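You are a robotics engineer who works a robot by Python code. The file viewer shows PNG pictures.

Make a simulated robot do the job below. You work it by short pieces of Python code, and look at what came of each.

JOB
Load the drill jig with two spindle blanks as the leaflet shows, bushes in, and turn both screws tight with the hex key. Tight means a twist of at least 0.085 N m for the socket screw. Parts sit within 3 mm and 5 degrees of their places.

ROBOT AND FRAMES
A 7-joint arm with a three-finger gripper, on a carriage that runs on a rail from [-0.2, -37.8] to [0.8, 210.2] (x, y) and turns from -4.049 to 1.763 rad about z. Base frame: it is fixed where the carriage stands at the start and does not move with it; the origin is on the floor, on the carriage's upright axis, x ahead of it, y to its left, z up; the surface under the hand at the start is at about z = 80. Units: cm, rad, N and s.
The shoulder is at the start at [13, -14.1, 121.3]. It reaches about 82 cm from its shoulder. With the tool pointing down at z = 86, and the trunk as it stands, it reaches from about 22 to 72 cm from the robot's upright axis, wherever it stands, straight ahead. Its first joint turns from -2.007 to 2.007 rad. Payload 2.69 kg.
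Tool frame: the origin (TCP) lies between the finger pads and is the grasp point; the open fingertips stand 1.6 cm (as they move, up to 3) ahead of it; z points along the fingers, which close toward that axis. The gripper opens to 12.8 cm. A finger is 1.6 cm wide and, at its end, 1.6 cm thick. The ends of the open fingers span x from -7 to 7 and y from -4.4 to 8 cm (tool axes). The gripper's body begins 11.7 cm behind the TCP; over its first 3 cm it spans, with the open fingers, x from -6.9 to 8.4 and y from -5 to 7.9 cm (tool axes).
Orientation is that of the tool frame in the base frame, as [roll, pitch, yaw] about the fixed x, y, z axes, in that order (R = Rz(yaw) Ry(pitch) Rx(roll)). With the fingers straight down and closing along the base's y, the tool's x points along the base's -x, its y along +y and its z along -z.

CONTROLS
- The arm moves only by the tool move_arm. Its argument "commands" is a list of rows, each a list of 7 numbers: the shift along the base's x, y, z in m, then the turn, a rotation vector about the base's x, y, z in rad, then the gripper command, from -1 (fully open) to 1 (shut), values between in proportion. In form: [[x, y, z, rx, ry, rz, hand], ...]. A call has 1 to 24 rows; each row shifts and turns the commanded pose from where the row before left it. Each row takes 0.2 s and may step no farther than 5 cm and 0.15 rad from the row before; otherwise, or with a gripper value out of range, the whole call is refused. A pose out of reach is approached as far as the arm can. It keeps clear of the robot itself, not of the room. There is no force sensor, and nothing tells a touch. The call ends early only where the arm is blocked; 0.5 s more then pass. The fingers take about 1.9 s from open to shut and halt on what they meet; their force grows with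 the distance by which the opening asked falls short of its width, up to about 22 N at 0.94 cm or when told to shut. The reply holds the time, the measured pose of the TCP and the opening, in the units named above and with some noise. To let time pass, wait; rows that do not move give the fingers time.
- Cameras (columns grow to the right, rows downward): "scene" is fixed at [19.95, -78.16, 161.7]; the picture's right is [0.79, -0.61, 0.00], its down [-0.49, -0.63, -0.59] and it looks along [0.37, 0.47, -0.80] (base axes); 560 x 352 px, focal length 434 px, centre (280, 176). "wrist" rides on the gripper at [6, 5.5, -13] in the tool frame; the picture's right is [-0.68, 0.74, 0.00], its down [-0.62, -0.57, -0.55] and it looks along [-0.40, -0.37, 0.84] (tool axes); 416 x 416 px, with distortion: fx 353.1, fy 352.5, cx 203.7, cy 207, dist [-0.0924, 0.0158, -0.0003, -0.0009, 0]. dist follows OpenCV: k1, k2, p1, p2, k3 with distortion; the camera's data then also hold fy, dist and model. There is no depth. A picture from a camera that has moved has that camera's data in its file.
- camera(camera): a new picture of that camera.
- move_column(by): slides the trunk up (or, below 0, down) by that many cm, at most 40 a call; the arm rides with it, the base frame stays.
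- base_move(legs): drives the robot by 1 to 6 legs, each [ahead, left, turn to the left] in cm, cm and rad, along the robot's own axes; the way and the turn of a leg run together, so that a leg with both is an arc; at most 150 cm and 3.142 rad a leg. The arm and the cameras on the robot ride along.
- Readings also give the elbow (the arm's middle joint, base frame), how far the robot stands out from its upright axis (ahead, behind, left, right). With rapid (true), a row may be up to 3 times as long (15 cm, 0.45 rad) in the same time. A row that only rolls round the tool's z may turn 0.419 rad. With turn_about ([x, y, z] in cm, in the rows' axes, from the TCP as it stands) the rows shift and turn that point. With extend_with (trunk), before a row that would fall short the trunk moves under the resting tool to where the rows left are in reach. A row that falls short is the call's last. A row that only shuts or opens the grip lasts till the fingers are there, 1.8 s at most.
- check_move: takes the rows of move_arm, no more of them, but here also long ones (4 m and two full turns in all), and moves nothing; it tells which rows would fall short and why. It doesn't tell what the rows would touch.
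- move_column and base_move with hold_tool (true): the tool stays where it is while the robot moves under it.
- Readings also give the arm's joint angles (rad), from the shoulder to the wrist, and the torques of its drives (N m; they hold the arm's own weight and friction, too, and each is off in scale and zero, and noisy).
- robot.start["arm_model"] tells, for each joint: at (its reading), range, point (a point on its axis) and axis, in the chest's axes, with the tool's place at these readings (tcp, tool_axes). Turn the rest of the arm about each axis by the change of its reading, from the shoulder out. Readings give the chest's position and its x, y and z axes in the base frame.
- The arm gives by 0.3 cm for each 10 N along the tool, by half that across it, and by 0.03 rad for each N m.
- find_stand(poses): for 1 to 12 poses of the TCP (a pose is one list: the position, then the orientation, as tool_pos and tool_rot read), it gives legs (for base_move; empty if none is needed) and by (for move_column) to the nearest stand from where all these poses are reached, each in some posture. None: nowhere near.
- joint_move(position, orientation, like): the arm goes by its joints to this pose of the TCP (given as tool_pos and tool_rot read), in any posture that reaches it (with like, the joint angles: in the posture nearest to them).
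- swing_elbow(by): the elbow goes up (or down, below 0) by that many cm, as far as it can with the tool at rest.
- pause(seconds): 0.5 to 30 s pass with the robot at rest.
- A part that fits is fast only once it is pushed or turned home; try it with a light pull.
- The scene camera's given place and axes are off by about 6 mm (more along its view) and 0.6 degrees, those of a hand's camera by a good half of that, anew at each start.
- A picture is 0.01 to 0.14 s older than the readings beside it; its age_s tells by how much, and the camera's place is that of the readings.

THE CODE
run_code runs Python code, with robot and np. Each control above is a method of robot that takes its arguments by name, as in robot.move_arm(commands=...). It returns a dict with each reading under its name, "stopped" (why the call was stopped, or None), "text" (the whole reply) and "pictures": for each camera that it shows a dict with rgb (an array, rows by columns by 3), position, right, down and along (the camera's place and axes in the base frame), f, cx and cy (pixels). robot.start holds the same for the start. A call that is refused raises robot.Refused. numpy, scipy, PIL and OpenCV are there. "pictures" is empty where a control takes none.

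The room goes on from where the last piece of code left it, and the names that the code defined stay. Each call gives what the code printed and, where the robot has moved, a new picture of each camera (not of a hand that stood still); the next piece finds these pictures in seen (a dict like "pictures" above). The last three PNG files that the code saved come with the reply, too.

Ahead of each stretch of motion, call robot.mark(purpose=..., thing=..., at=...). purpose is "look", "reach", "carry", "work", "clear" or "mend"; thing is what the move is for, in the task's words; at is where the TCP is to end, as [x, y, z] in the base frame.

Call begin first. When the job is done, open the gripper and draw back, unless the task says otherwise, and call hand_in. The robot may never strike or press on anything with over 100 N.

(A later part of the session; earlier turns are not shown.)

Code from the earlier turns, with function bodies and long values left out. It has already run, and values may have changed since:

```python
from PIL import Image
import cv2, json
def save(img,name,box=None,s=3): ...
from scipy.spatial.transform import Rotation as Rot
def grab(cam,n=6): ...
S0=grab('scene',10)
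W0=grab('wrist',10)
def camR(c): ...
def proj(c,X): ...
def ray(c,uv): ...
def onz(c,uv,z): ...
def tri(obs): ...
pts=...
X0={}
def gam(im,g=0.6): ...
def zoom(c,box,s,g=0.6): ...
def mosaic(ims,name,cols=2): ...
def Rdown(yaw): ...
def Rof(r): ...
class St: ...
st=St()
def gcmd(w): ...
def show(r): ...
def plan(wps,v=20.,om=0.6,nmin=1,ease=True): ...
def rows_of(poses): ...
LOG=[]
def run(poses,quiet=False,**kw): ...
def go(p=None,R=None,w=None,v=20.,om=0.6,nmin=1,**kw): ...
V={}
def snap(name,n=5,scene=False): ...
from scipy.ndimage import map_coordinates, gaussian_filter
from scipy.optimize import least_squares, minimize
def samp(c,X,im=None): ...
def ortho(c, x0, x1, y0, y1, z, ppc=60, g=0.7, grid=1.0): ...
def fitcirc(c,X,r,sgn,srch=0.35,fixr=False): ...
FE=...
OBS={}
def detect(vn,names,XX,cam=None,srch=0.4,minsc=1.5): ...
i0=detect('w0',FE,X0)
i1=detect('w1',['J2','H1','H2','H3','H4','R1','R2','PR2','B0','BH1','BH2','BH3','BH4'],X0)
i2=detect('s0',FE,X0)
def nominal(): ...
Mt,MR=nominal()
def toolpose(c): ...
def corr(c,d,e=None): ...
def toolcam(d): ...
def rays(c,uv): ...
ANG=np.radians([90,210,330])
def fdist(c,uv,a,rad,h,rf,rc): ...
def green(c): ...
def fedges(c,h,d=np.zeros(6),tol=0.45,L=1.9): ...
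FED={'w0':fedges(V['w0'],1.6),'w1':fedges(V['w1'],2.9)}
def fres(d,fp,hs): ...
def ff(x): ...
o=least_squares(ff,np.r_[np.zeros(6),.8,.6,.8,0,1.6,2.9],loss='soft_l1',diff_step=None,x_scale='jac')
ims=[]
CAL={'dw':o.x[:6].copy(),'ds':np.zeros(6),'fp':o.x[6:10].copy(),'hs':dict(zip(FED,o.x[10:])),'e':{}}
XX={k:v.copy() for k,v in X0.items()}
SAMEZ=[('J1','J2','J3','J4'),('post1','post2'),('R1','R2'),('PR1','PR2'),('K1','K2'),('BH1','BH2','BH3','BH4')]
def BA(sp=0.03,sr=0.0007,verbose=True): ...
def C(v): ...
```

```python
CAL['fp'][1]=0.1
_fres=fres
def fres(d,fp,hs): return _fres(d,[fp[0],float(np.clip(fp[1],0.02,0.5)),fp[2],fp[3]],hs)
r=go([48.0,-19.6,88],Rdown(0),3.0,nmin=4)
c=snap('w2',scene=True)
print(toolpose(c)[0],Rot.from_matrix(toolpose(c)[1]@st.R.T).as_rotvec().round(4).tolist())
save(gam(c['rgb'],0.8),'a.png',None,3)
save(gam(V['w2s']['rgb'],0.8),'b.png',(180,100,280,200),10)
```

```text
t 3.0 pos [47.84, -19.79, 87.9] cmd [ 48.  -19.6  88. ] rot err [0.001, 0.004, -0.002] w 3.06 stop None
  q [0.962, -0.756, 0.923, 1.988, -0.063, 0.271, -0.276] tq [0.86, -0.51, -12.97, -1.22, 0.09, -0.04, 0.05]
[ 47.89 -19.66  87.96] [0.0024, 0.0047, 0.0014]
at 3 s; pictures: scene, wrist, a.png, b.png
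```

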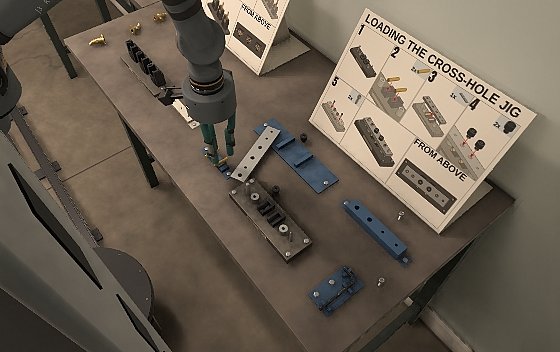

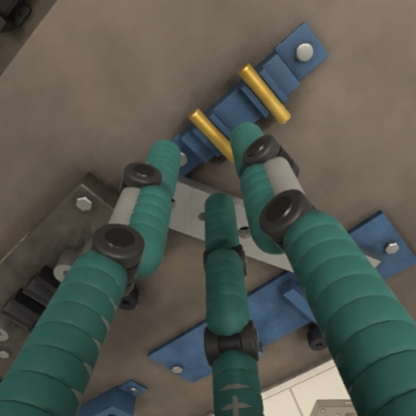

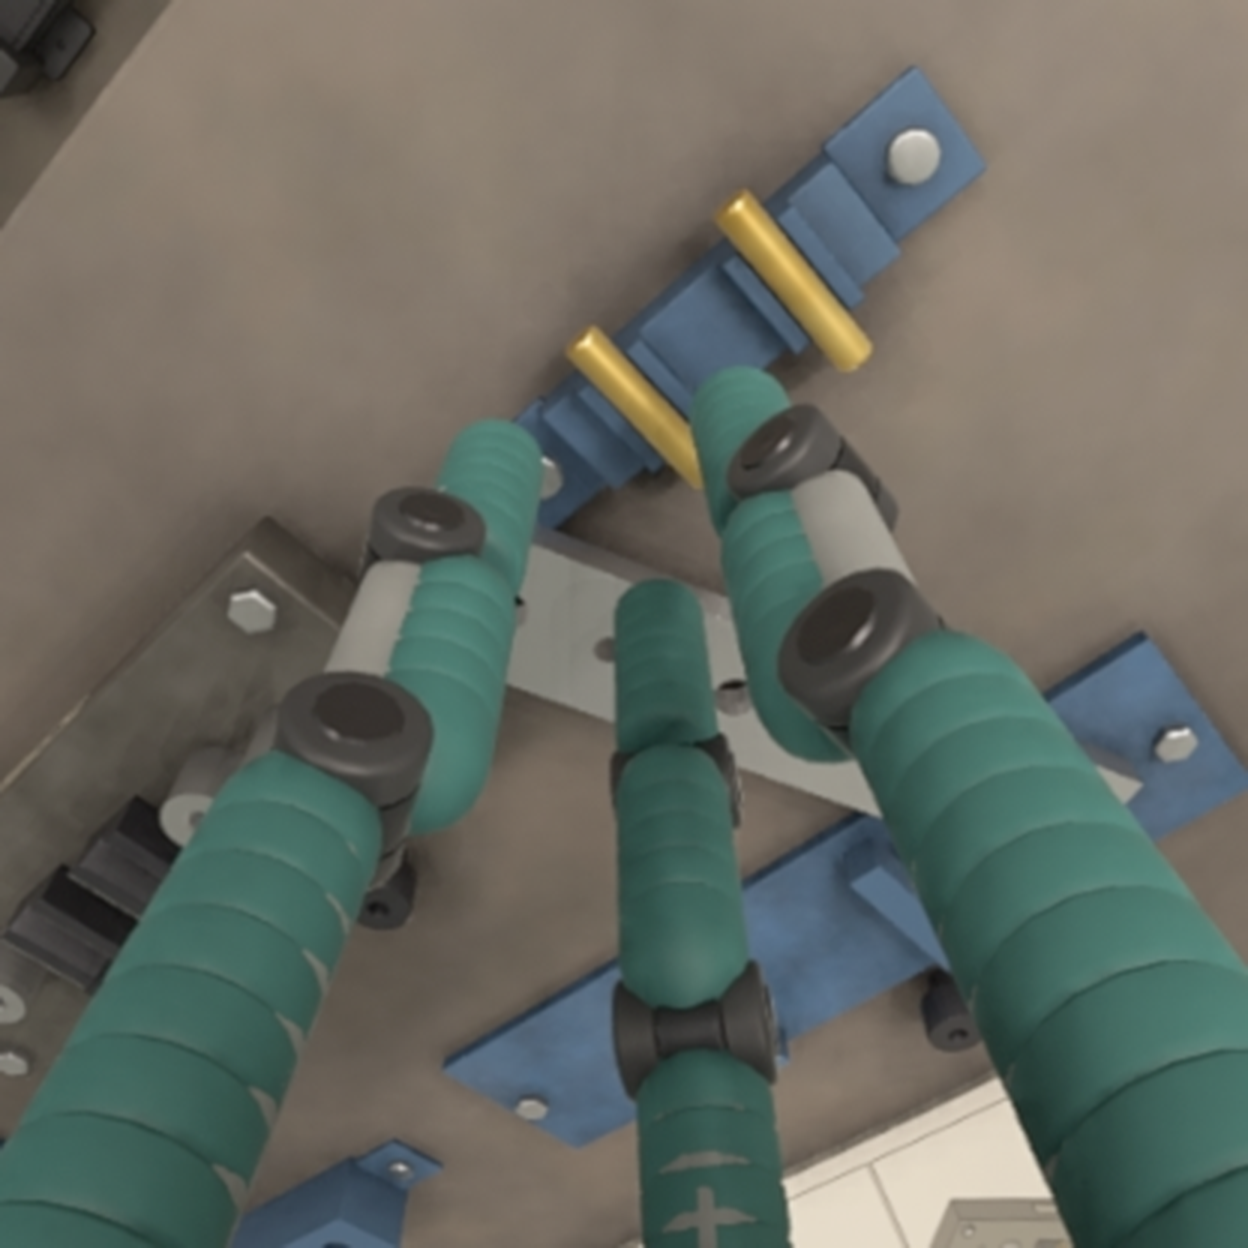

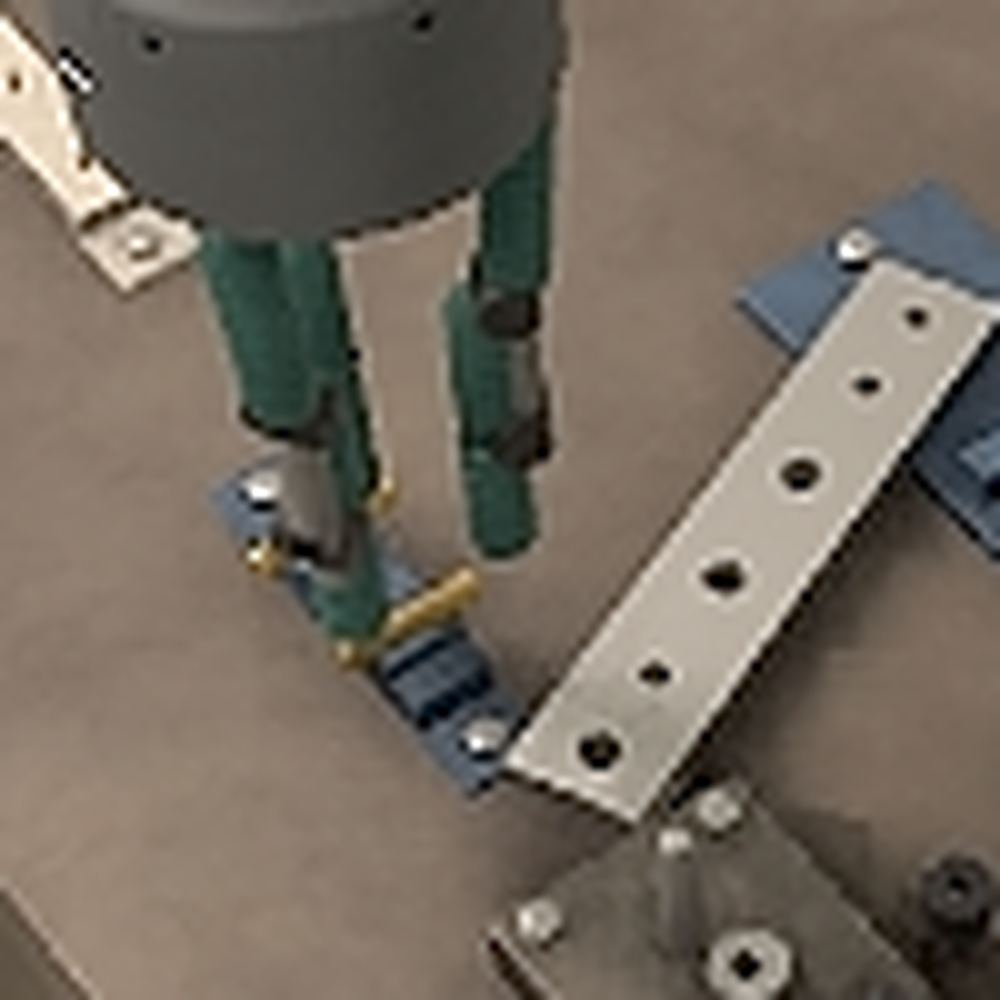

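```python
for k in ('J1','J2','J3','J4','R1','R2','PR1','PR2','K1','K2','H1','H3','H4','BH1','BH2'): FE[k]=(0.5,FE[k][1])
FE['post1']=FE['post2']=(0.92,1)
i1=detect('w2',['J1','R1','PR1','PR2'],XX,cam=C('w2'),srch=0.2)
FED['w2']=fedges(V['w2'],2.9,CAL['dw'],tol=0.2)
BA()
mosaic([ortho(C(v),45.5,50.5,-21.5,-13.5,81.5,85) for v in ('w2','w1','w0','s0')],'a.png')
mosaic([ortho(C(v),45,51.5,-44,-32,82.8,58,g=0.5) for v in ('w2','w1','w0','s0')],'b.png')
Image.fromarray(zoom(V['w2'],(170,50,310,190),9,0.8)).save('c.png')
```

```text
w2 J1 d(-0.00,-0.00) r0.50 s4.7; R1 d(-0.07,-0.01) r0.46 s5.8; PR1 d(-0.08,0.04) r0.50 s4.9; PR2 d(-0.08,0.15) r0.51 s3.8
dw [-0.286, 0.128, 0.2043, 0.0076, 0.0022, -0.002] ds [-0.2399, -0.1985, 1.0687, 0.0013, -0.0003, 0.0027] fp [0.759, 0.017, 0.78, -0.003] {'w0': (12.8, np.float64(1.6)), 'w1': (6.51, np.float64(2.88)), 'w2': (3.06, np.float64(2.9))}
w0 22 rms 0.08 [-0.004, 0.0265, 0.0131, 0.0001, -0.0001, 0.0007]
w1 12 rms 0.06 [-0.0029, -0.0283, -0.0235, 0.0001, 0.0003, 0.0001]
s0 20 rms 0.06 
w2 4 rms 0.10 [0.0068, -0.0005, 0.0075, -0.0001, -0.0002, -0.0007]
BH1 [ 63.91 -48.13  82.15]; BH2 [ 63.91 -51.9   82.15]; BH3 [ 63.92 -55.69  82.15]; BH4 [ 63.88 -59.47  82.15]; H1 [ 49.53 -24.76  80.98]; H2 [ 51.81 -23.73  81.05]; H3 [ 54.73 -22.45  81.14]; H4 [ 58.06 -21.02  81.15]; H5 [ 61.   -19.77  81.18]; H6 [ 63.53 -18.77  80.91]; J1 [ 45.53 -28.29  81.9 ]; J2 [ 50.34 -28.27  81.9 ]; J3 [ 50.29 -47.4   81.9 ]; J4 [ 45.52 -47.41  81.9 ]; K1 [ 48.93 -56.86  80.48]; K2 [ 44.94 -56.87  80.48]; PR1 [ 63.92 -15.36  80.57]; PR2 [ 63.89 -38.32  80.57]; R1 [ 47.96 -12.58  80.22]; R2 [ 47.96 -22.19  80.22]; post1 [ 47.97 -32.91  83.21]; post2 [ 47.96 -42.86  83.21]
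at 3 s; pictures: a.png, b.png, c.png
```

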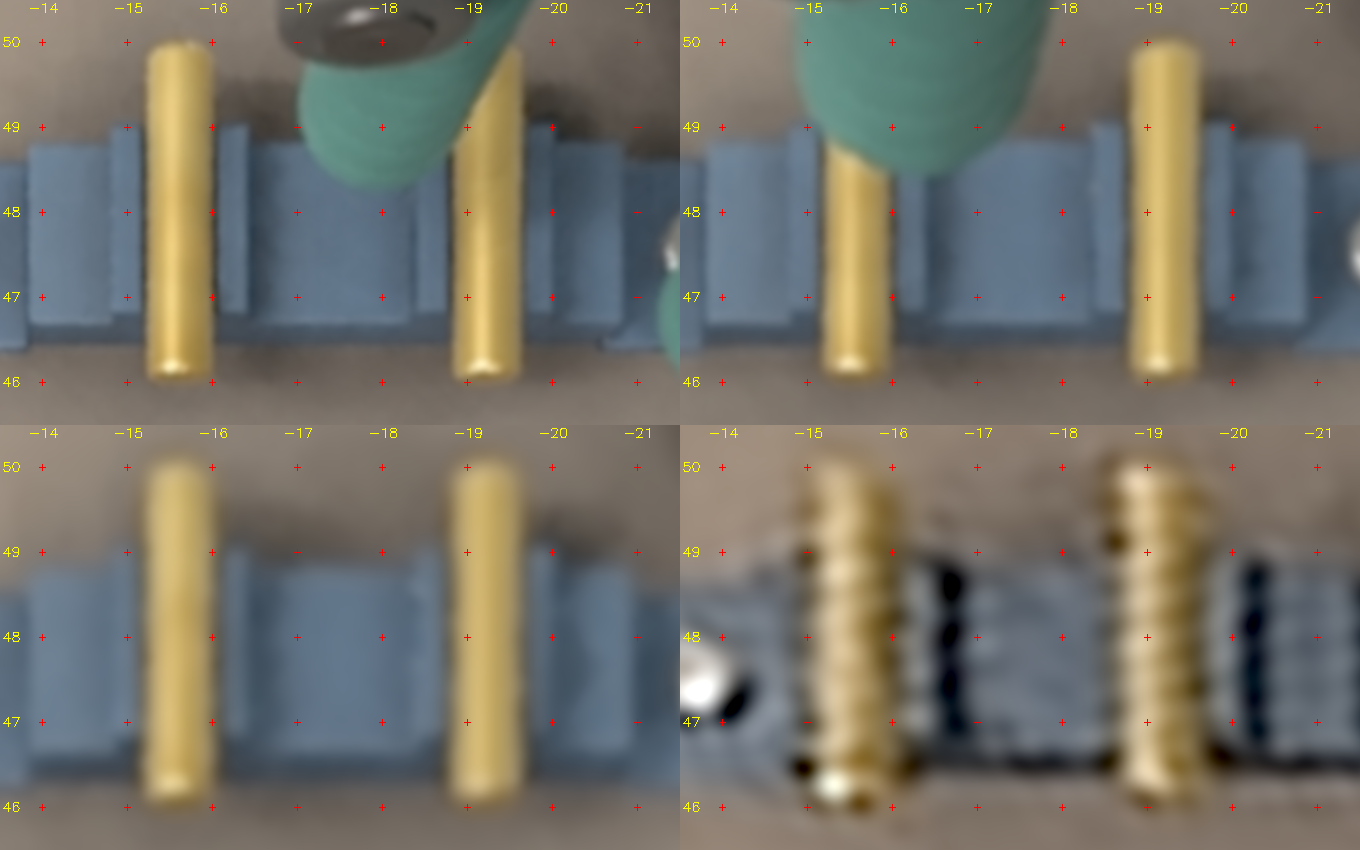

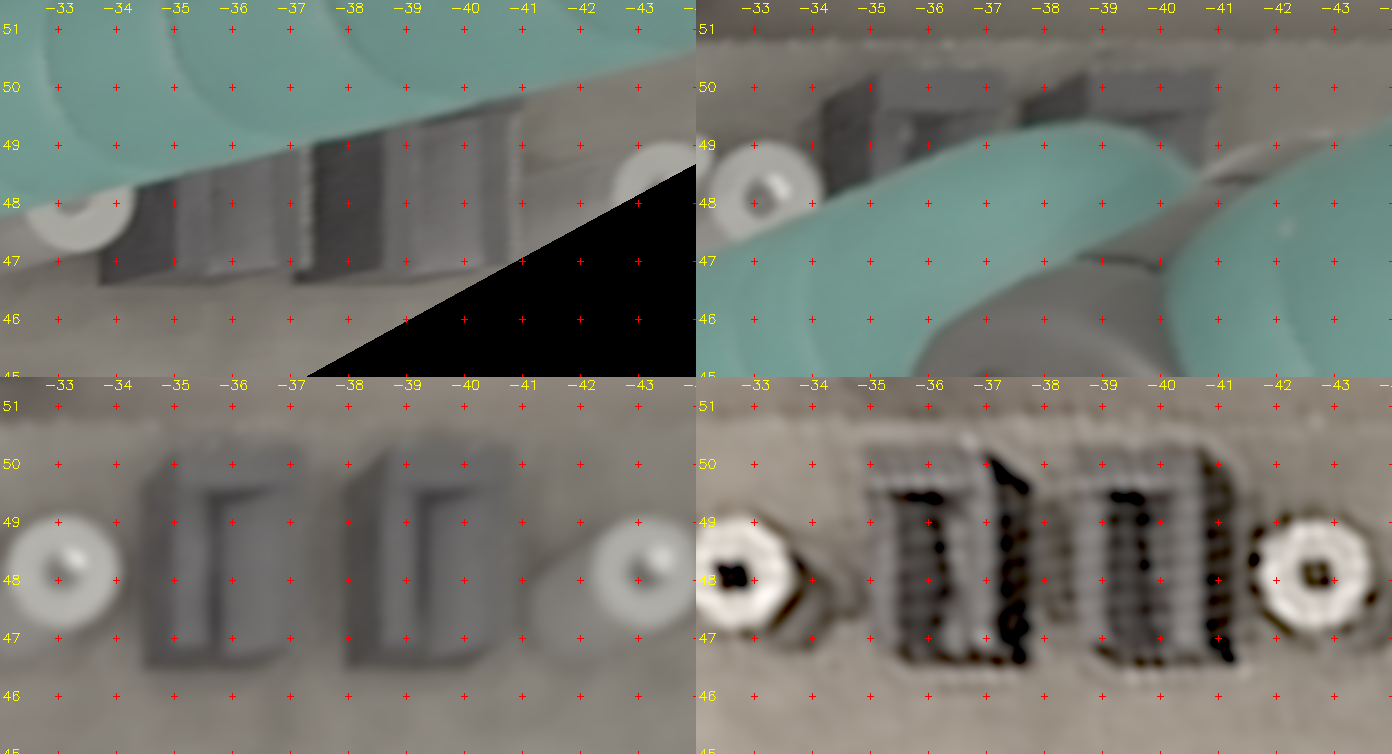

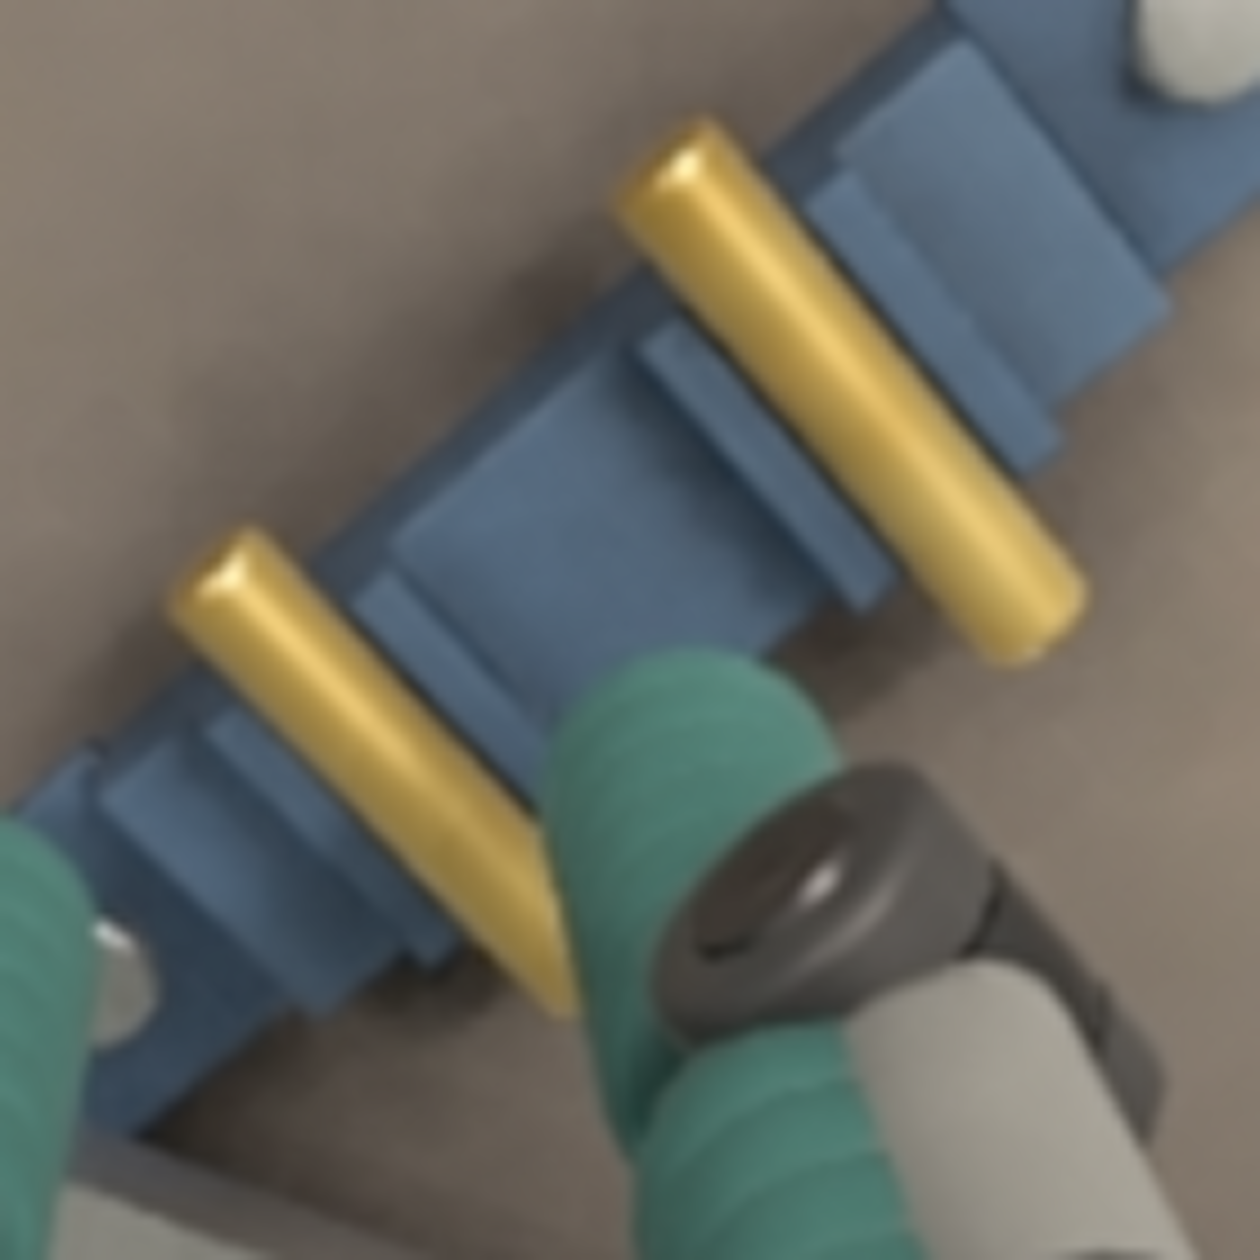

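```python
def hof(w): return 2.95-(6.9-np.sqrt(6.9**2-(w/2-2.3)**2))
def actual():
    return toolpose(robot.camera(camera='wrist')['pictures']['wrist'])
def bias():
    p,R=actual(); return p-st.p,R@st.R.T
def rep():
    p,R=actual(); print('  actual',p,'bias',p-st.p,'rot',Rot.from_matrix(R@st.R.T).as_rotvec().round(4).tolist(),'z axis',R[:,2].round(4).tolist(),'yaw %.4f'%np.arctan2(-R[0,1],R[1,1]))
    return p,R
def fine(p,R,w=None,v=5.,k=1.,**kw):
    b,B=bias(); B=Rot.from_rotvec(k*Rot.from_matrix(B).as_rotvec()).as_matrix()
    r=go(np.array(p)-k*b,B.T@R,w,v=v,**kw); rep(); return r
G1=np.array([47.97,-19.64,84.3])
fine(G1+[0,0,1.1],Rdown(0),2.3,v=8)
fine(G1,Rdown(0),2.3,v=3)
c=snap('w3')
Image.fromarray(zoom(c,(140,100,300,260),8,0.8)).save('a.png')
```

```text
t 3.9 pos [47.91, -19.64, 85.46] cmd [ 48.08 -19.58  85.44] rot err [0.002, 0.008, -0.001] w 2.31 stop None
  q [0.958, -0.756, 1.002, 1.969, -0.058, 0.199, -0.243] tq [0.84, -0.46, -13.46, -0.99, 0.09, -0.1, 0.01]
  actual [ 47.94 -19.48  85.51] bias [-0.14  0.1   0.08] rot [-0.0017, 0.0062, -0.0002] z axis [-0.0015, -0.0041, -1.0] yaw -0.0016
t 4.9 pos [47.92, -19.7, 84.59] cmd [ 48.11 -19.74  84.22] rot err [0.006, 0.001, -0.003] w 2.35 stop None
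  q [0.969, -0.757, 1.035, 1.944, 0.012, 0.185, -0.312] tq [1.01, -0.41, -10.76, -1.71, 0.05, -0.45, 0.04]
  actual [ 48.02 -19.63  84.76] bias [-0.09  0.11  0.54] rot [0.0044, -0.0006, 0.0001] z axis [0.0068, 0.0061, -1.0] yaw 0.0003
at 5 s; pictures: scene, wrist, a.png
```

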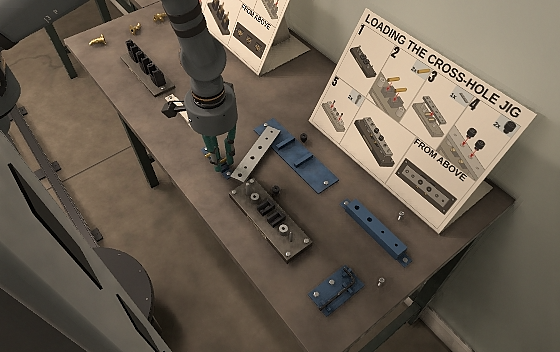

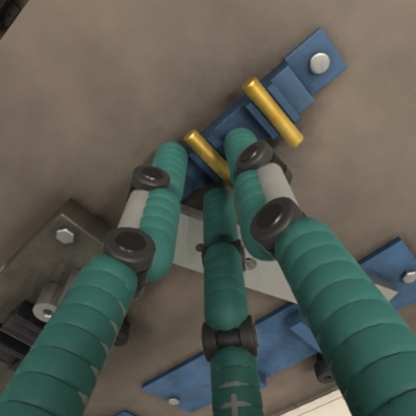

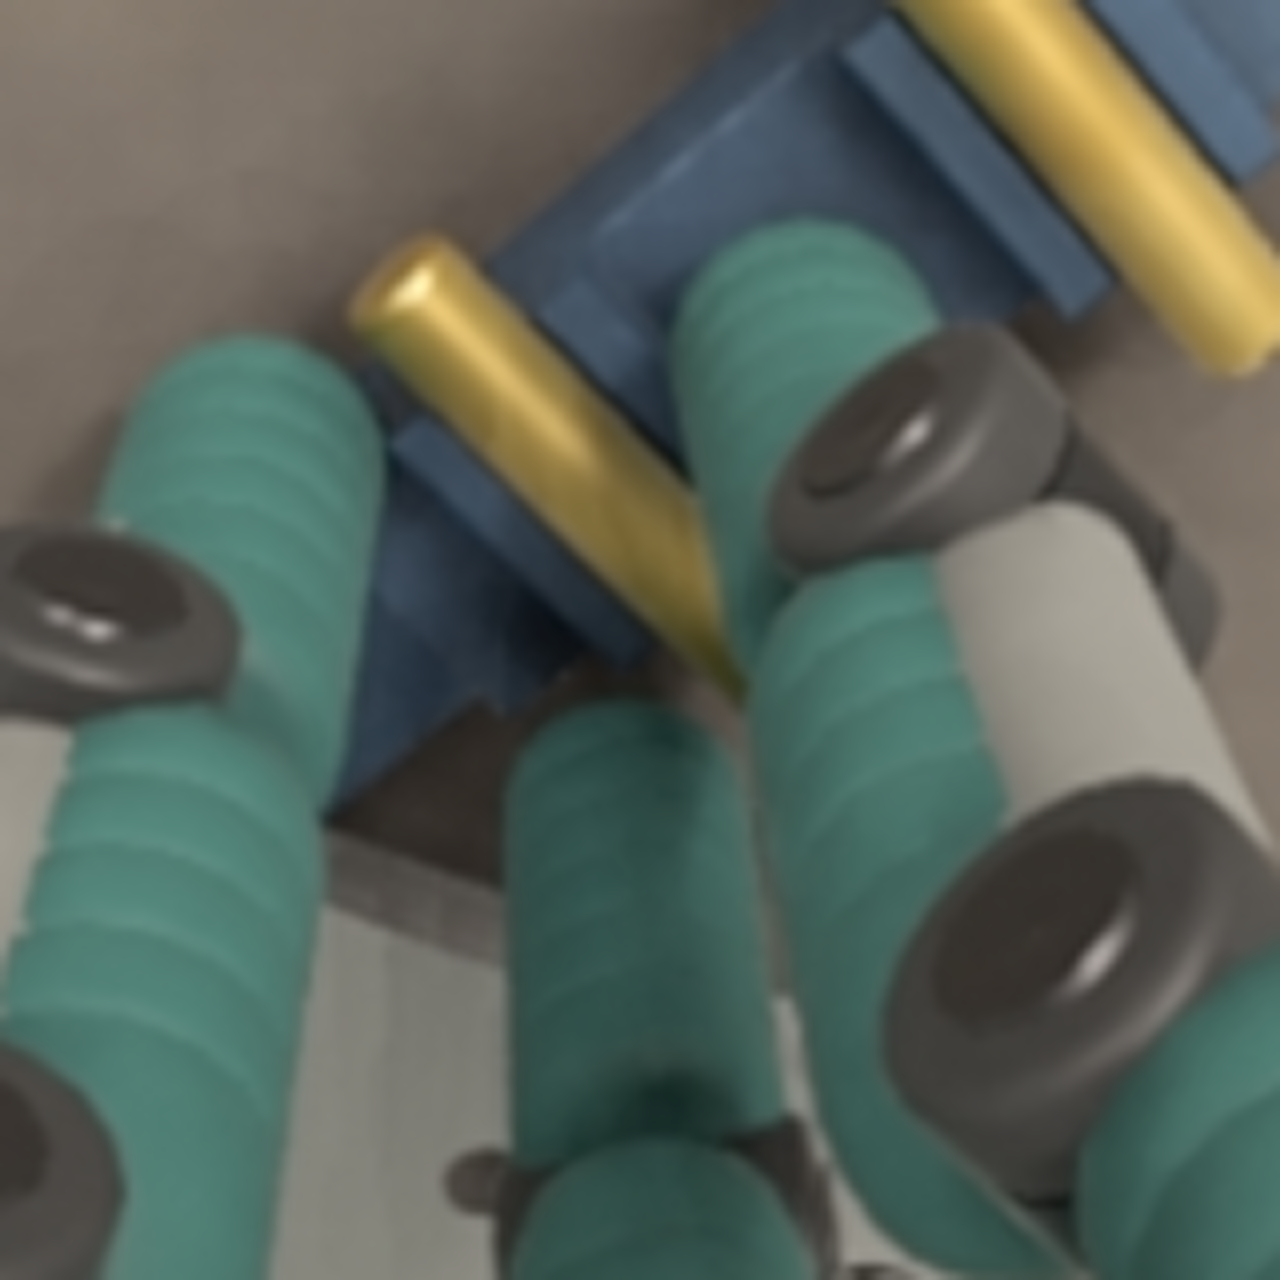

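```python
V['w3s']=grab('scene',8)
i1=detect('w3',['J1','R1','PR1','PR2'],XX,cam=C('w3'),srch=0.3)
def circ3(ctr,r,R=np.eye(3),n=40):
    th=np.linspace(0,2*np.pi,n); return np.array(ctr)+(r*np.stack([np.cos(th),np.sin(th),0*th],1))@R.T
def over(c,box,s,curves,g=0.7):
    im=zoom(c,box,s,g).copy()
    for cv_ in curves:
        col=(255,0,0)
        if isinstance(cv_,tuple): cv_,col=cv_
        cv2.polylines(im,[(((proj(c,cv_)-box[:2])*s-0.5)*16).astype(np.int32)],False,col,1,cv2.LINE_AA,4)
    return im
def tips(v,h=None):
    c=V[v]; p,R=toolpose(c); w=c['w']; h=hof(w) if h is None else h
    return [circ3(p+R@[(w/2+.78)*np.cos(a),(w/2+.78)*np.sin(a),h],.76,R) for a in ANG]
def rect(x0,x1,y0,y1,z): return np.array([[x0,y0,z],[x1,y0,z],[x1,y1,z],[x0,y1,z],[x0,y0,z]])
ribs=[(rect(46.86,49.06,y-.16,y+.16,81.42),(255,255,0)) for y in (-14.97,-16.25,-18.57,-19.85)]
mosaic([over(C('w3'),(140,100,300,260),4,tips('w3')+ribs),over(C('w3s'),(200,140,240,180),16,tips('w3')+ribs),over(C('w2s'),(200,135,240,175),16,tips('w2')),over(C('w1s'),(185,120,230,160),16,tips('w1'))],'a.png')
```

```text
w3 J1 d(0.11,-0.16) r0.50 s4.5; R1 d(0.13,-0.02) r0.47 s6.0; PR1 d(0.29,-0.03) r0.52 s3.7; PR2 d(0.29,-0.27) r0.51 s3.7
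at 5 s; pictures: a.png
```

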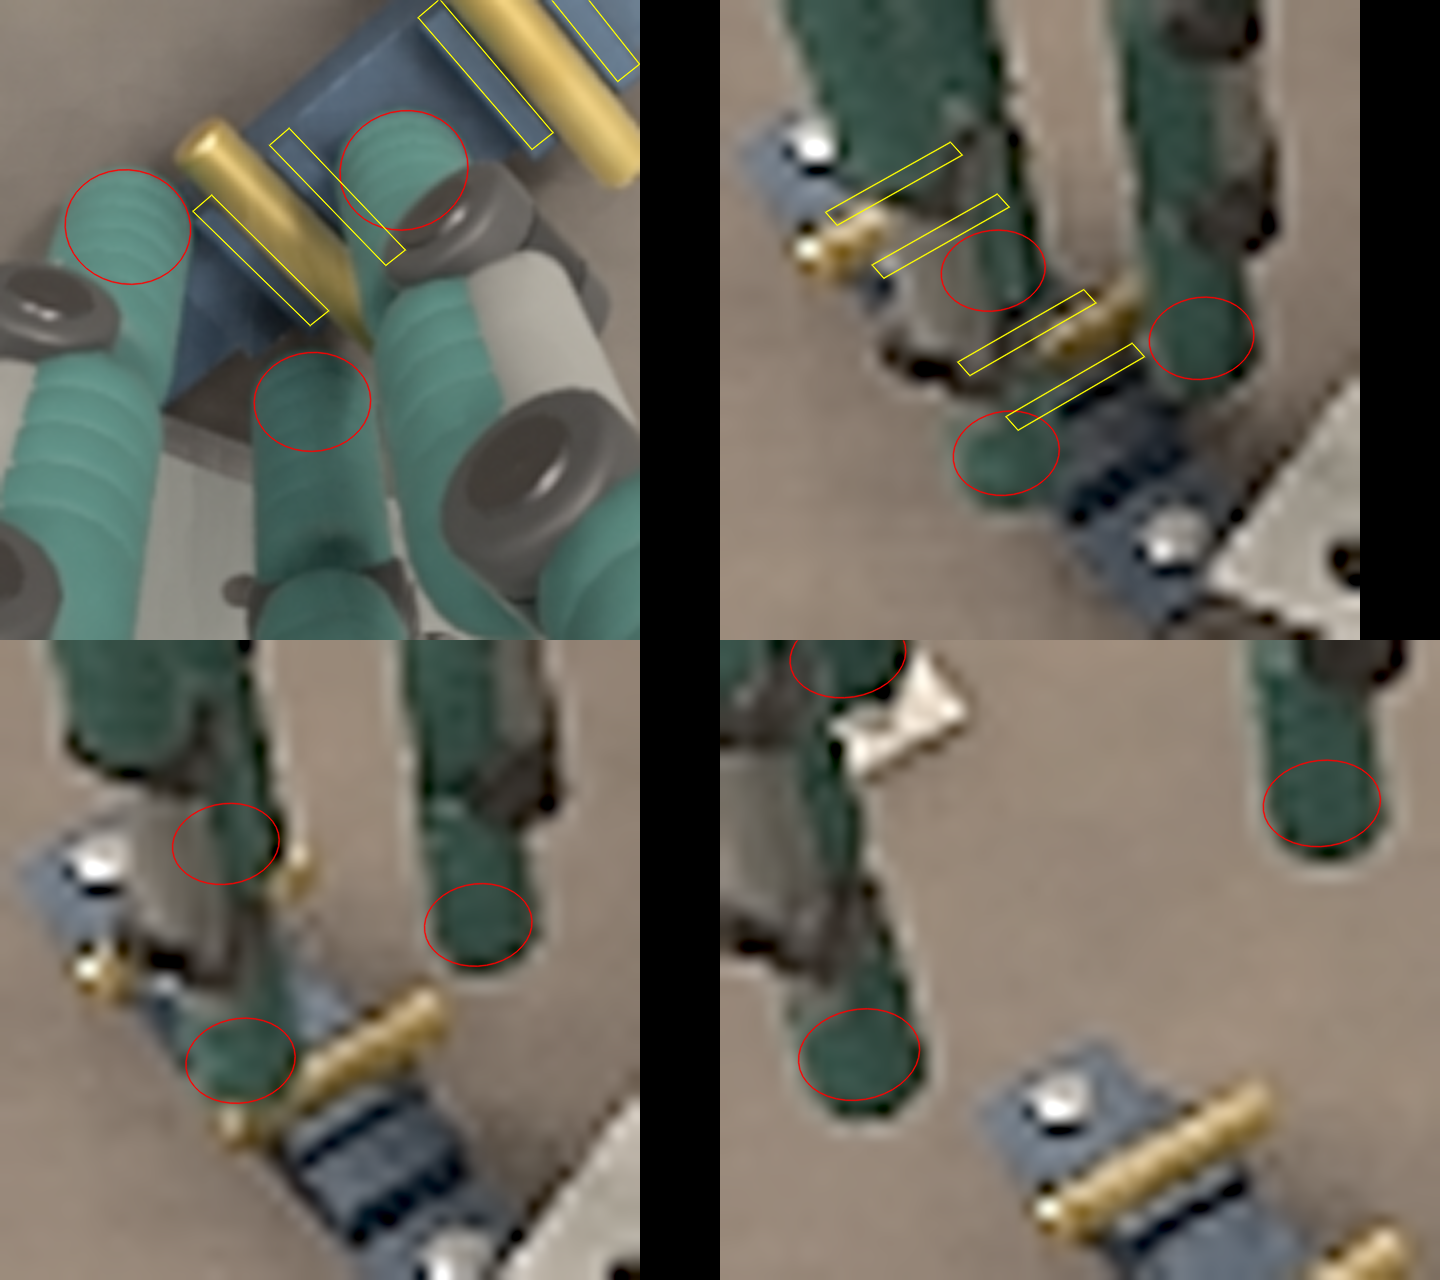

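```python
import time
r=st.last
print(r['pictures'].keys())
if 'wrist' in r['pictures']:
    p=r['pictures']['wrist']; print('reply pic',toolpose(p)[0],Rof(r).T@(p['position']-np.array(r['tool_pos'])),p['age_s'])
print('seen',toolpose(seen['wrist'])[0] if 'wrist' in seen else None)
for i in range(4):
    p=robot.camera(camera='wrist')['pictures']['wrist']; print(p['position'],p['along'].round(4).tolist(),p['age_s']); time.sleep(0.3)
for k in ('w1','w2','w3'): print(k,[a['position'].tolist() for a in V[k]['all']])
AM=robot.start['arm_model']
def FK(q,chest=None,full=False):
    p=np.array(AM['tcp'],float); R=np.array(AM['tool_axes'],float).T
    T=np.eye(4); Ts=[]
    for i in range(7):
        a=np.array(AM['axis'][i],float); a/=np.linalg.norm(a); pt=np.array(AM['point'][i],float)
        Ts.append((T[:3,:3]@pt+T[:3,3],T[:3,:3]@a))
        Ri=Rot.from_rotvec(a*(q[i]-AM['at'][i])).as_matrix(); Ti=np.eye(4); Ti[:3,:3]=Ri; Ti[:3,3]=pt-Ri@pt; T=T@Ti
    ch=np.zeros(3) if chest is None else np.array(chest)
    out=(T[:3,:3]@p+T[:3,3]+ch,T[:3,:3]@R)
    return out+([(a+ch,b) for a,b in Ts],) if full else out
for l in LOG:
    p,R=FK(l['joint angles'],l['chest position']); print(l['tool_pos'],p,l['chest position'],Rot.from_matrix(R@Rdown(0).T).as_rotvec().round(4).tolist(),Rot.from_matrix(Rof(l)@Rdown(0).T).as_rotvec().round(4).tolist())
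def pnp(v):
    ks=[k for (a,k) in OBS if a==v]
    f=lambda e:np.r_[np.ravel([proj(corr(V[v],CAL['dw'],e),XX[k])[0]-OBS[(v,k)] for k in ks])/0.15,e[:3]/0.15,e[3:]/0.003]
    return least_squares(f,np.zeros(6)).x
print(pnp('w3').round(4).tolist())
```

```text
dict_keys([])
seen [ 48.02 -19.63  84.76]
[ 41.97 -14.36  97.66] [0.4095, -0.3649, -0.8362] 0.02
[ 41.97 -14.36  97.66] [0.4095, -0.3649, -0.8362] 0.02
[ 41.97 -14.36  97.66] [0.4095, -0.3649, -0.8362] 0.02
[ 41.97 -14.36  97.66] [0.4095, -0.3649, -0.8362] 0.02
w1 [[39.19, -14.21, 109.93], [39.19, -14.21, 109.93], [39.19, -14.21, 109.93], [39.19, -14.21, 109.93], [39.19, -14.21, 109.93]]
w2 [[41.99, -14.35, 100.91], [41.99, -14.35, 100.91], [41.99, -14.35, 100.91], [41.99, -14.35, 100.91], [41.99, -14.35, 100.91]]
w3 [[41.97, -14.36, 97.66], [41.97, -14.36, 97.66], [41.97, -14.36, 97.66], [41.97, -14.36, 97.66], [41.97, -14.36, 97.66]]
[45.09, -19.64, 96.96] [ 45.16 -19.53  96.98] [0.08, 0.06, 123.34] [0.0041, 0.003, -0.0016] [0.0026, 0.002, -0.0016]
[47.84, -19.79, 87.9] [ 48.   -19.65  87.97] [0.07, 0.08, 123.34] [0.0019, 0.0037, -0.003] [0.0006, 0.004, -0.0016]
[47.91, -19.64, 85.46] [ 47.9  -19.52  85.47] [0.1, 0.07, 123.34] [-0.001, 0.002, -0.0009] [-0.0006, 0.003, -0.0026]
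[47.92, -19.7, 84.59] [ 47.78 -19.75  84.37] [-0.2, 0.05, 123.17] [0.0085, -0.0045, -0.004] [0.0076, -0.005, -0.0026]
[-0.0606, 0.0324, -0.1318, 0.0002, 0.0011, -0.0001]
at 5 s; pictures: none, as the robot has not moved
```

```python
print(st.last['chest axes'])
def intool(c,p,R):
    c2=dict(c); c2['position']=R.T@(c['position']-p)
    for k,v in zip(('right','down','along'),camR(c)): c2[k]=R.T@v
    return c2
def sedges(v,sv):
    """silhouette of finger ends in the scene picture, by luminance edge along the model normals"""
    c=V[v]; s=V[sv]; p,R=toolpose(c); tc=intool(C(sv),p,R); h=hof(c['w'])+0.2; out=[]; g=s['f32'][...,0]
    for a in ANG:
        ctr=np.array([(c['w']/2+.78)*np.cos(a),(c['w']/2+.78)*np.sin(a),h]); u0=proj(tc,ctr)[0]; u1=proj(tc,ctr-[0,0,1])[0]
        a0=np.arctan2(*(u0-u1)[::-1]); E=[]; rp=.76*tc['f']/np.linalg.norm(ctr-tc['position'])
        for t in a0+np.linspace(-1.7,1.7,15):
            d=np.array([np.cos(t),np.sin(t)]); rr=np.arange(rp-2.2,rp+2.2,0.05); U=u0+rr[:,None]*d-0.5
            val=map_coordinates(g,[U[:,1],U[:,0]],order=3); gg=map_coordinates(s['f32'][...,1],[U[:,1],U[:,0]],order=1)
            if val[-1]-val[0]>40 and gg[0]-val[0]>8 and 0<val[-1]-gg[-1] and val[-1]<150:
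                k=np.argmax(np.gradient(val)); E.append(U[k]+0.5)
        out.append(np.array(E).reshape(-1,2))
    return out
V['w0s']=S0
SED={v:sedges(v,v+'s') for v in ('w0','w1','w2','w3')}
print({v:[len(e) for e in E] for v,E in SED.items()})
FED['w3']=fedges(V['w3'],2.86,CAL['dw'],tol=0.15)
CAL['hp']=np.array([2.95,2.3,6.9]); CAL['dwid']={}
def hof(w,hp=None):
    hp=CAL['hp'] if hp is None else hp
    return hp[0]-(hp[2]-np.sqrt(hp[2]**2-(w/2-hp[1])**2))
def TP(v,e=None):
    p,R=toolpose(V[v]); e=CAL['e'].get(v,np.zeros(6)) if e is None else e
    Q=Rot.from_rotvec(e[3:]).as_matrix(); o=V[v]['position']
    return o+e[:3]+Q@(p-o),Q@R
from scipy.sparse import lil_matrix
def BA(sp=0.06,sr=0.002,verbose=True):
    names=sorted({k for _,k in OBS}); views=sorted({v for v,_ in OBS if 'tp' in V[v]}|set(SED)); fv=list(FED)
    byv={}
    for (v,k),uv in OBS.items(): byv.setdefault(v,[]).append((names.index(k),uv))
    byv={v:(np.array([a for a,_ in l]),np.array([b for _,b in l])) for v,l in byv.items()}
    i0=19+len(fv); i1=i0+3*len(names); XP=np.array([XX[k] for k in names])
    x0=np.r_[CAL['dw'],CAL['ds'],CAL['fp'],CAL['hp'],[CAL['dwid'].get(k,0) for k in fv],XP.ravel(),np.ravel([CAL['e'].get(v,np.zeros(6)) for v in views])]
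    cache={}
    def f(x,parts=False):
        P=x[i0:i1].reshape(-1,3); E=x[i1:].reshape(-1,6); R=[];D={}; fp=x[12:16]; hp=x[16:19]; rc=float(np.clip(fp[1],0.02,0.6))
        for v,(idx,uv) in byv.items():
            c=corr(V[v],x[:6],E[views.index(v)]) if v in views else corr(V[v],x[6:12])
            D[v]=proj(c,P[idx])-uv; R.append(D[v].ravel()/0.2)
        if parts: return D
        key=x[:i0].tobytes()
        if key not in cache:
            tc=toolcam(x[:6]); q=[]
            for j,v in enumerate(fv):
                w=V[v]['w']+x[19+j]
                for a,e in zip(ANG,FED[v]):
                    if len(e): q.append(fdist(tc,e[::2],a+fp[3],w/2+fp[2],hof(w,hp),fp[0],rc)[0]/0.05)
            cache[key]=np.concatenate(q)
        R.append(cache[key])
        for v in SED:
            e6=E[views.index(v)]; k2=(key,v,e6.tobytes())
            if k2 not in cache:
                w=V[v]['w']+x[19+fv.index(v)]; tc=intool(corr(S0,x[6:12]),*TP(v,e6))
                cache[k2]=np.concatenate([fdist(tc,e,a+fp[3],w/2+fp[2],hof(w,hp),fp[0],rc)[0]/0.1 for a,e in zip(ANG,SED[v]) if len(e)]+[[]])
            R.append(cache[k2])
        for v,e6 in zip(views,E):
            p,Q=TP(v,e6); R+=[(p-V[v]['tp'])/0.08,Rot.from_matrix(Q@V[v]['tR'].T).as_rotvec()/0.003]
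        R+=[x[:3]/0.3,x[3:6]/0.006,x[6:9]/0.7,x[9:12]/0.01,[(fp[0]-.8)/.05,(fp[1]-.2)/.15,(fp[2]-.8)/.05,fp[3]/.005,(hof(12.8,hp)-1.6)/.04,(hp[0]-3)/.04,(hp[2]-6.9)/1],x[19:i0]/0.03,(E/np.r_[[sp]*3,[sr]*3]).ravel()]
        for g in SAMEZ:
            z=np.array([P[names.index(k),2] for k in g if k in names]); R.append((z-z.mean())/0.01)
        R.append((P-XP).ravel()/5)
        return np.concatenate(R)
    o=least_squares(f,x0,loss='soft_l1',x_scale='jac',max_nfev=15); x=o.x
    CAL.update(dw=x[:6],ds=x[6:12],fp=x[12:16],hp=x[16:19],dwid=dict(zip(fv,x[19:i0])),e=dict(zip(views,x[i1:].reshape(-1,6))))
    for k,p in zip(names,x[i0:i1].reshape(-1,3)): XX[k]=p
    if verbose:
        print('dw',x[:6].round(4).tolist(),'ds',x[6:12].round(4).tolist(),'fp',x[12:16].round(3).tolist(),'hp',x[16:19],'dwid',x[19:i0])
        for v,D in f(x,True).items(): print(v,len(D),'rms %.2f'%np.sqrt((D**2).mean()),(CAL['e'][v].round(4).tolist(),TP(v)[0]) if v in views else '')
        print('; '.join('%s %s'%(k,XX[k]) for k in names))
CAL['fp'][1]=0.15
t=time.time();BA();print(time.time()-t)
def tips(v,h=None):
    c=V[v]; p,R=TP(v); w=c['w']; h=hof(w) if h is None else h
    return [circ3(p+R@[(w/2+.78)*np.cos(a),(w/2+.78)*np.sin(a),h],.76,R) for a in ANG]
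mosaic([over(C('w3'),(140,100,300,260),4,tips('w3')),over(C('w3s'),(200,140,240,180),16,tips('w3')),over(C('w2s'),(200,135,240,175),16,tips('w2')),over(C('w1s'),(185,120,230,160),16,tips('w1'))],'a.png')
mosaic([ortho(C(v),45.5,50.5,-21.5,-13.5,81.7,85) for v in ('w3','w2','w1','s0')],'b.png')
```

```text
[[1.0, 0.0, 0.001], [0.0, 1.0, -0.0004], [-0.001, 0.0004, 1.0]]
{'w0': [15, 13, 7], 'w1': [3, 15, 15], 'w2': [6, 14, 9], 'w3': [2, 5, 9]}
dw [-0.2911, 0.1045, 0.1724, 0.0075, 0.0024, -0.0004] ds [-0.2297, -0.253, 0.8363, 0.0011, -0.0007, 0.0054] fp [0.765, -0.001, 0.801, -0.002] hp [3.01 2.29 6.83] dwid [ 0.01 -0.   -0.02  0.  ]
w0 22 rms 0.08 ([-0.0242, 0.0249, -0.0023, -0.0001, -0.0006, 0.0005], array([ 37.58, -20.44, 109.99]))
w1 12 rms 0.04 ([0.008, -0.0642, -0.071, 0.0001, -0.0004, 0.0001], array([ 45.11, -19.6 ,  96.92]))
s0 20 rms 0.10 
w2 4 rms 0.06 ([0.0389, -0.0095, -0.0182, -0.0005, -0.0008, -0.0018], array([ 47.93, -19.69,  87.95]))
w3 4 rms 0.04 ([-0.0209, 0.0029, -0.1397, 0.0006, 0.001, -0.0005], array([ 47.98, -19.62,  84.61]))
BH1 [ 63.89 -48.16  82.13]; BH2 [ 63.89 -51.93  82.13]; BH3 [ 63.89 -55.73  82.13]; BH4 [ 63.84 -59.51  82.13]; H1 [ 49.5  -24.73  81.06]; H2 [ 51.78 -23.71  81.14]; H3 [ 54.7  -22.44  81.22]; H4 [ 58.02 -21.02  81.22]; H5 [ 60.98 -19.77  81.25]; H6 [ 63.54 -18.77  80.93]; J1 [ 45.53 -28.26  81.92]; J2 [ 50.32 -28.26  81.92]; J3 [ 50.25 -47.39  81.92]; J4 [ 45.47 -47.39  81.92]; K1 [ 48.87 -56.86  80.46]; K2 [ 44.88 -56.86  80.46]; PR1 [ 63.95 -15.39  80.59]; PR2 [ 63.86 -38.33  80.59]; R1 [ 47.97 -12.58  80.27]; R2 [ 47.95 -22.17  80.27]; post1 [ 47.94 -32.88  83.24]; post2 [ 47.91 -42.84  83.24]
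6.502492904663086
at 5 s; pictures: a.png, b.png
```

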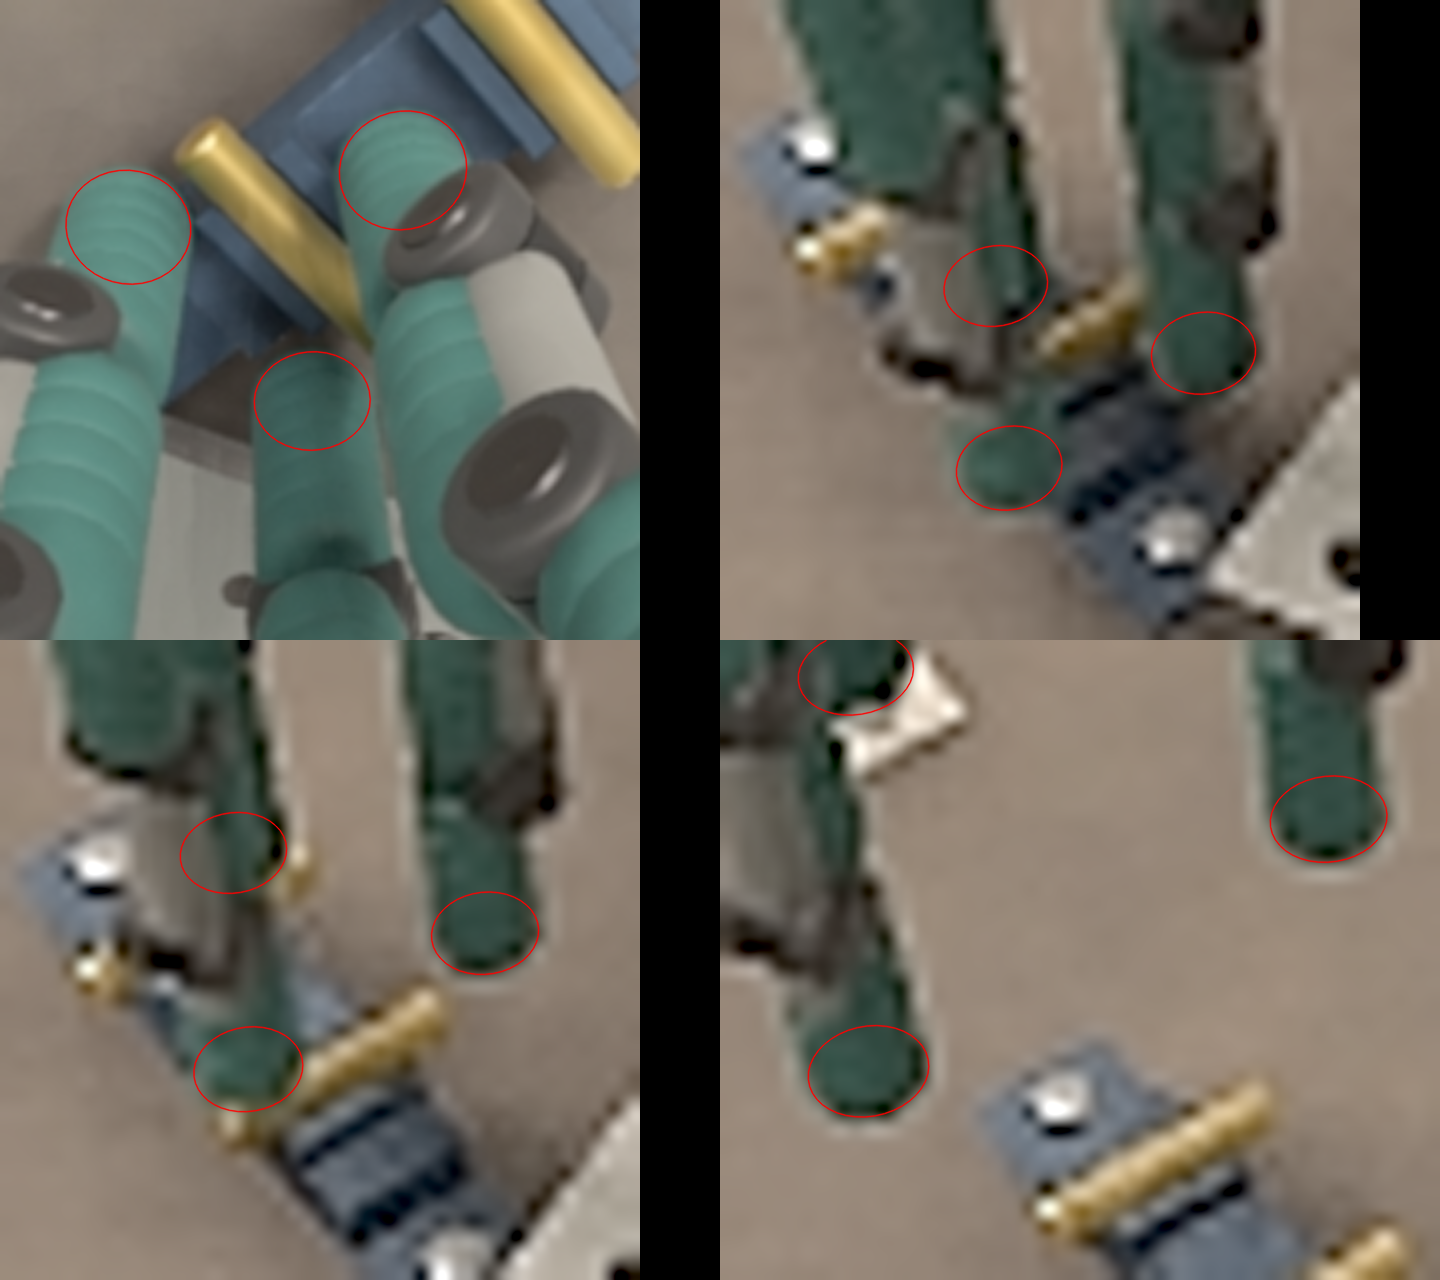

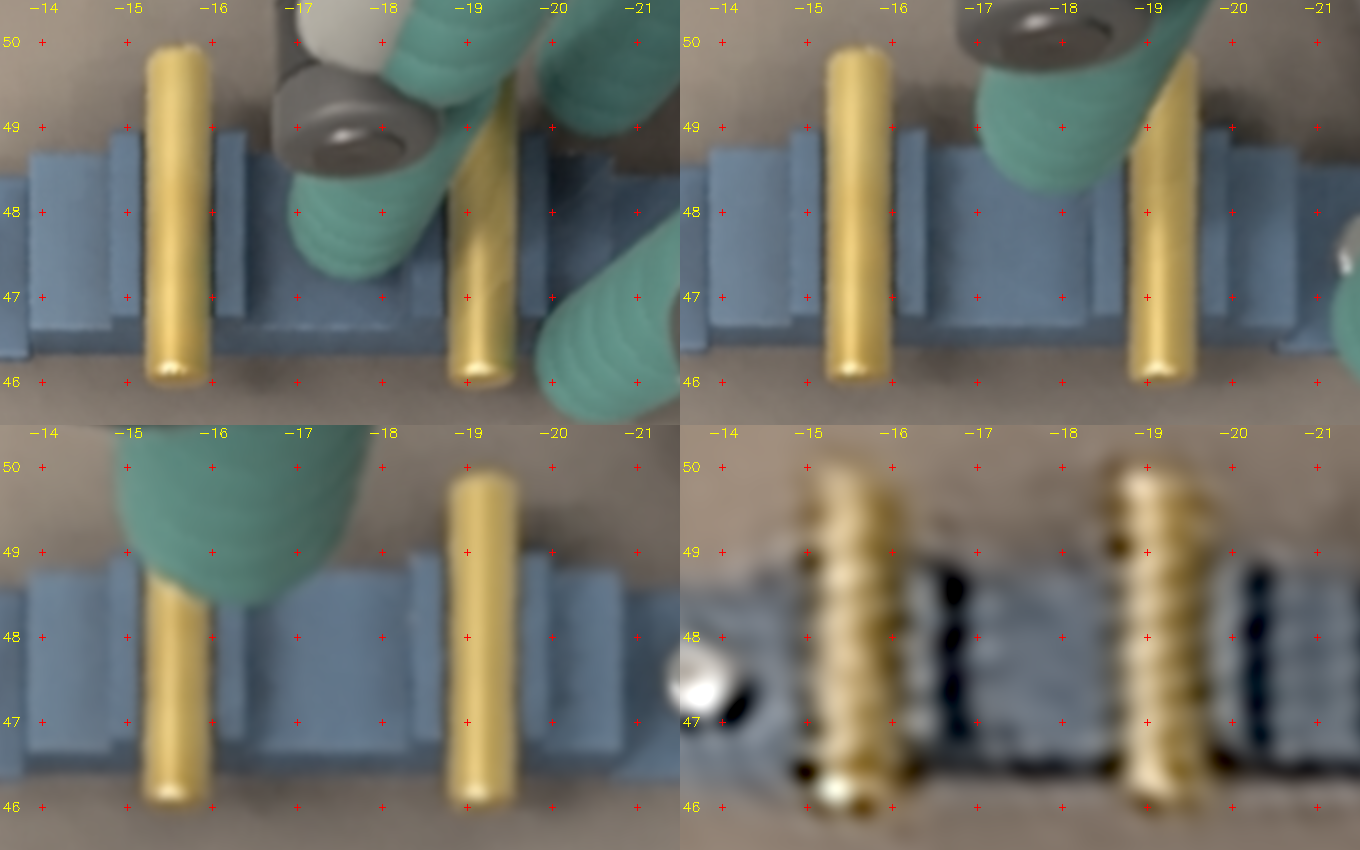

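```python
r=run(plan([([48.08,-19.68,84.5],None,None)],nmin=1)+[(np.array([48.08,-19.68,84.5]),st.R,0.9)]*2)
rep()
c=snap('w4')
Image.fromarray(zoom(c,(140,100,300,260),7,0.8)).save('a.png')
```

```text
t 6.0 pos [47.97, -19.75, 84.6] cmd [ 48.08 -19.68  84.5 ] rot err [0.002, -0.004, -0.003] w 1.51 stop None
  q [0.969, -0.759, 1.03, 1.953, 0.005, 0.173, -0.297] tq [0.54, -0.17, -13.48, -0.76, 0.03, -0.11, 0.05]
  actual [ 48.07 -19.7   84.68] bias [-0.01 -0.02  0.18] rot [0.0016, -0.0031, 0.0016] z axis [0.0094, 0.0033, -1.0] yaw 0.0018
at 6 s; pictures: scene, wrist, a.png
```

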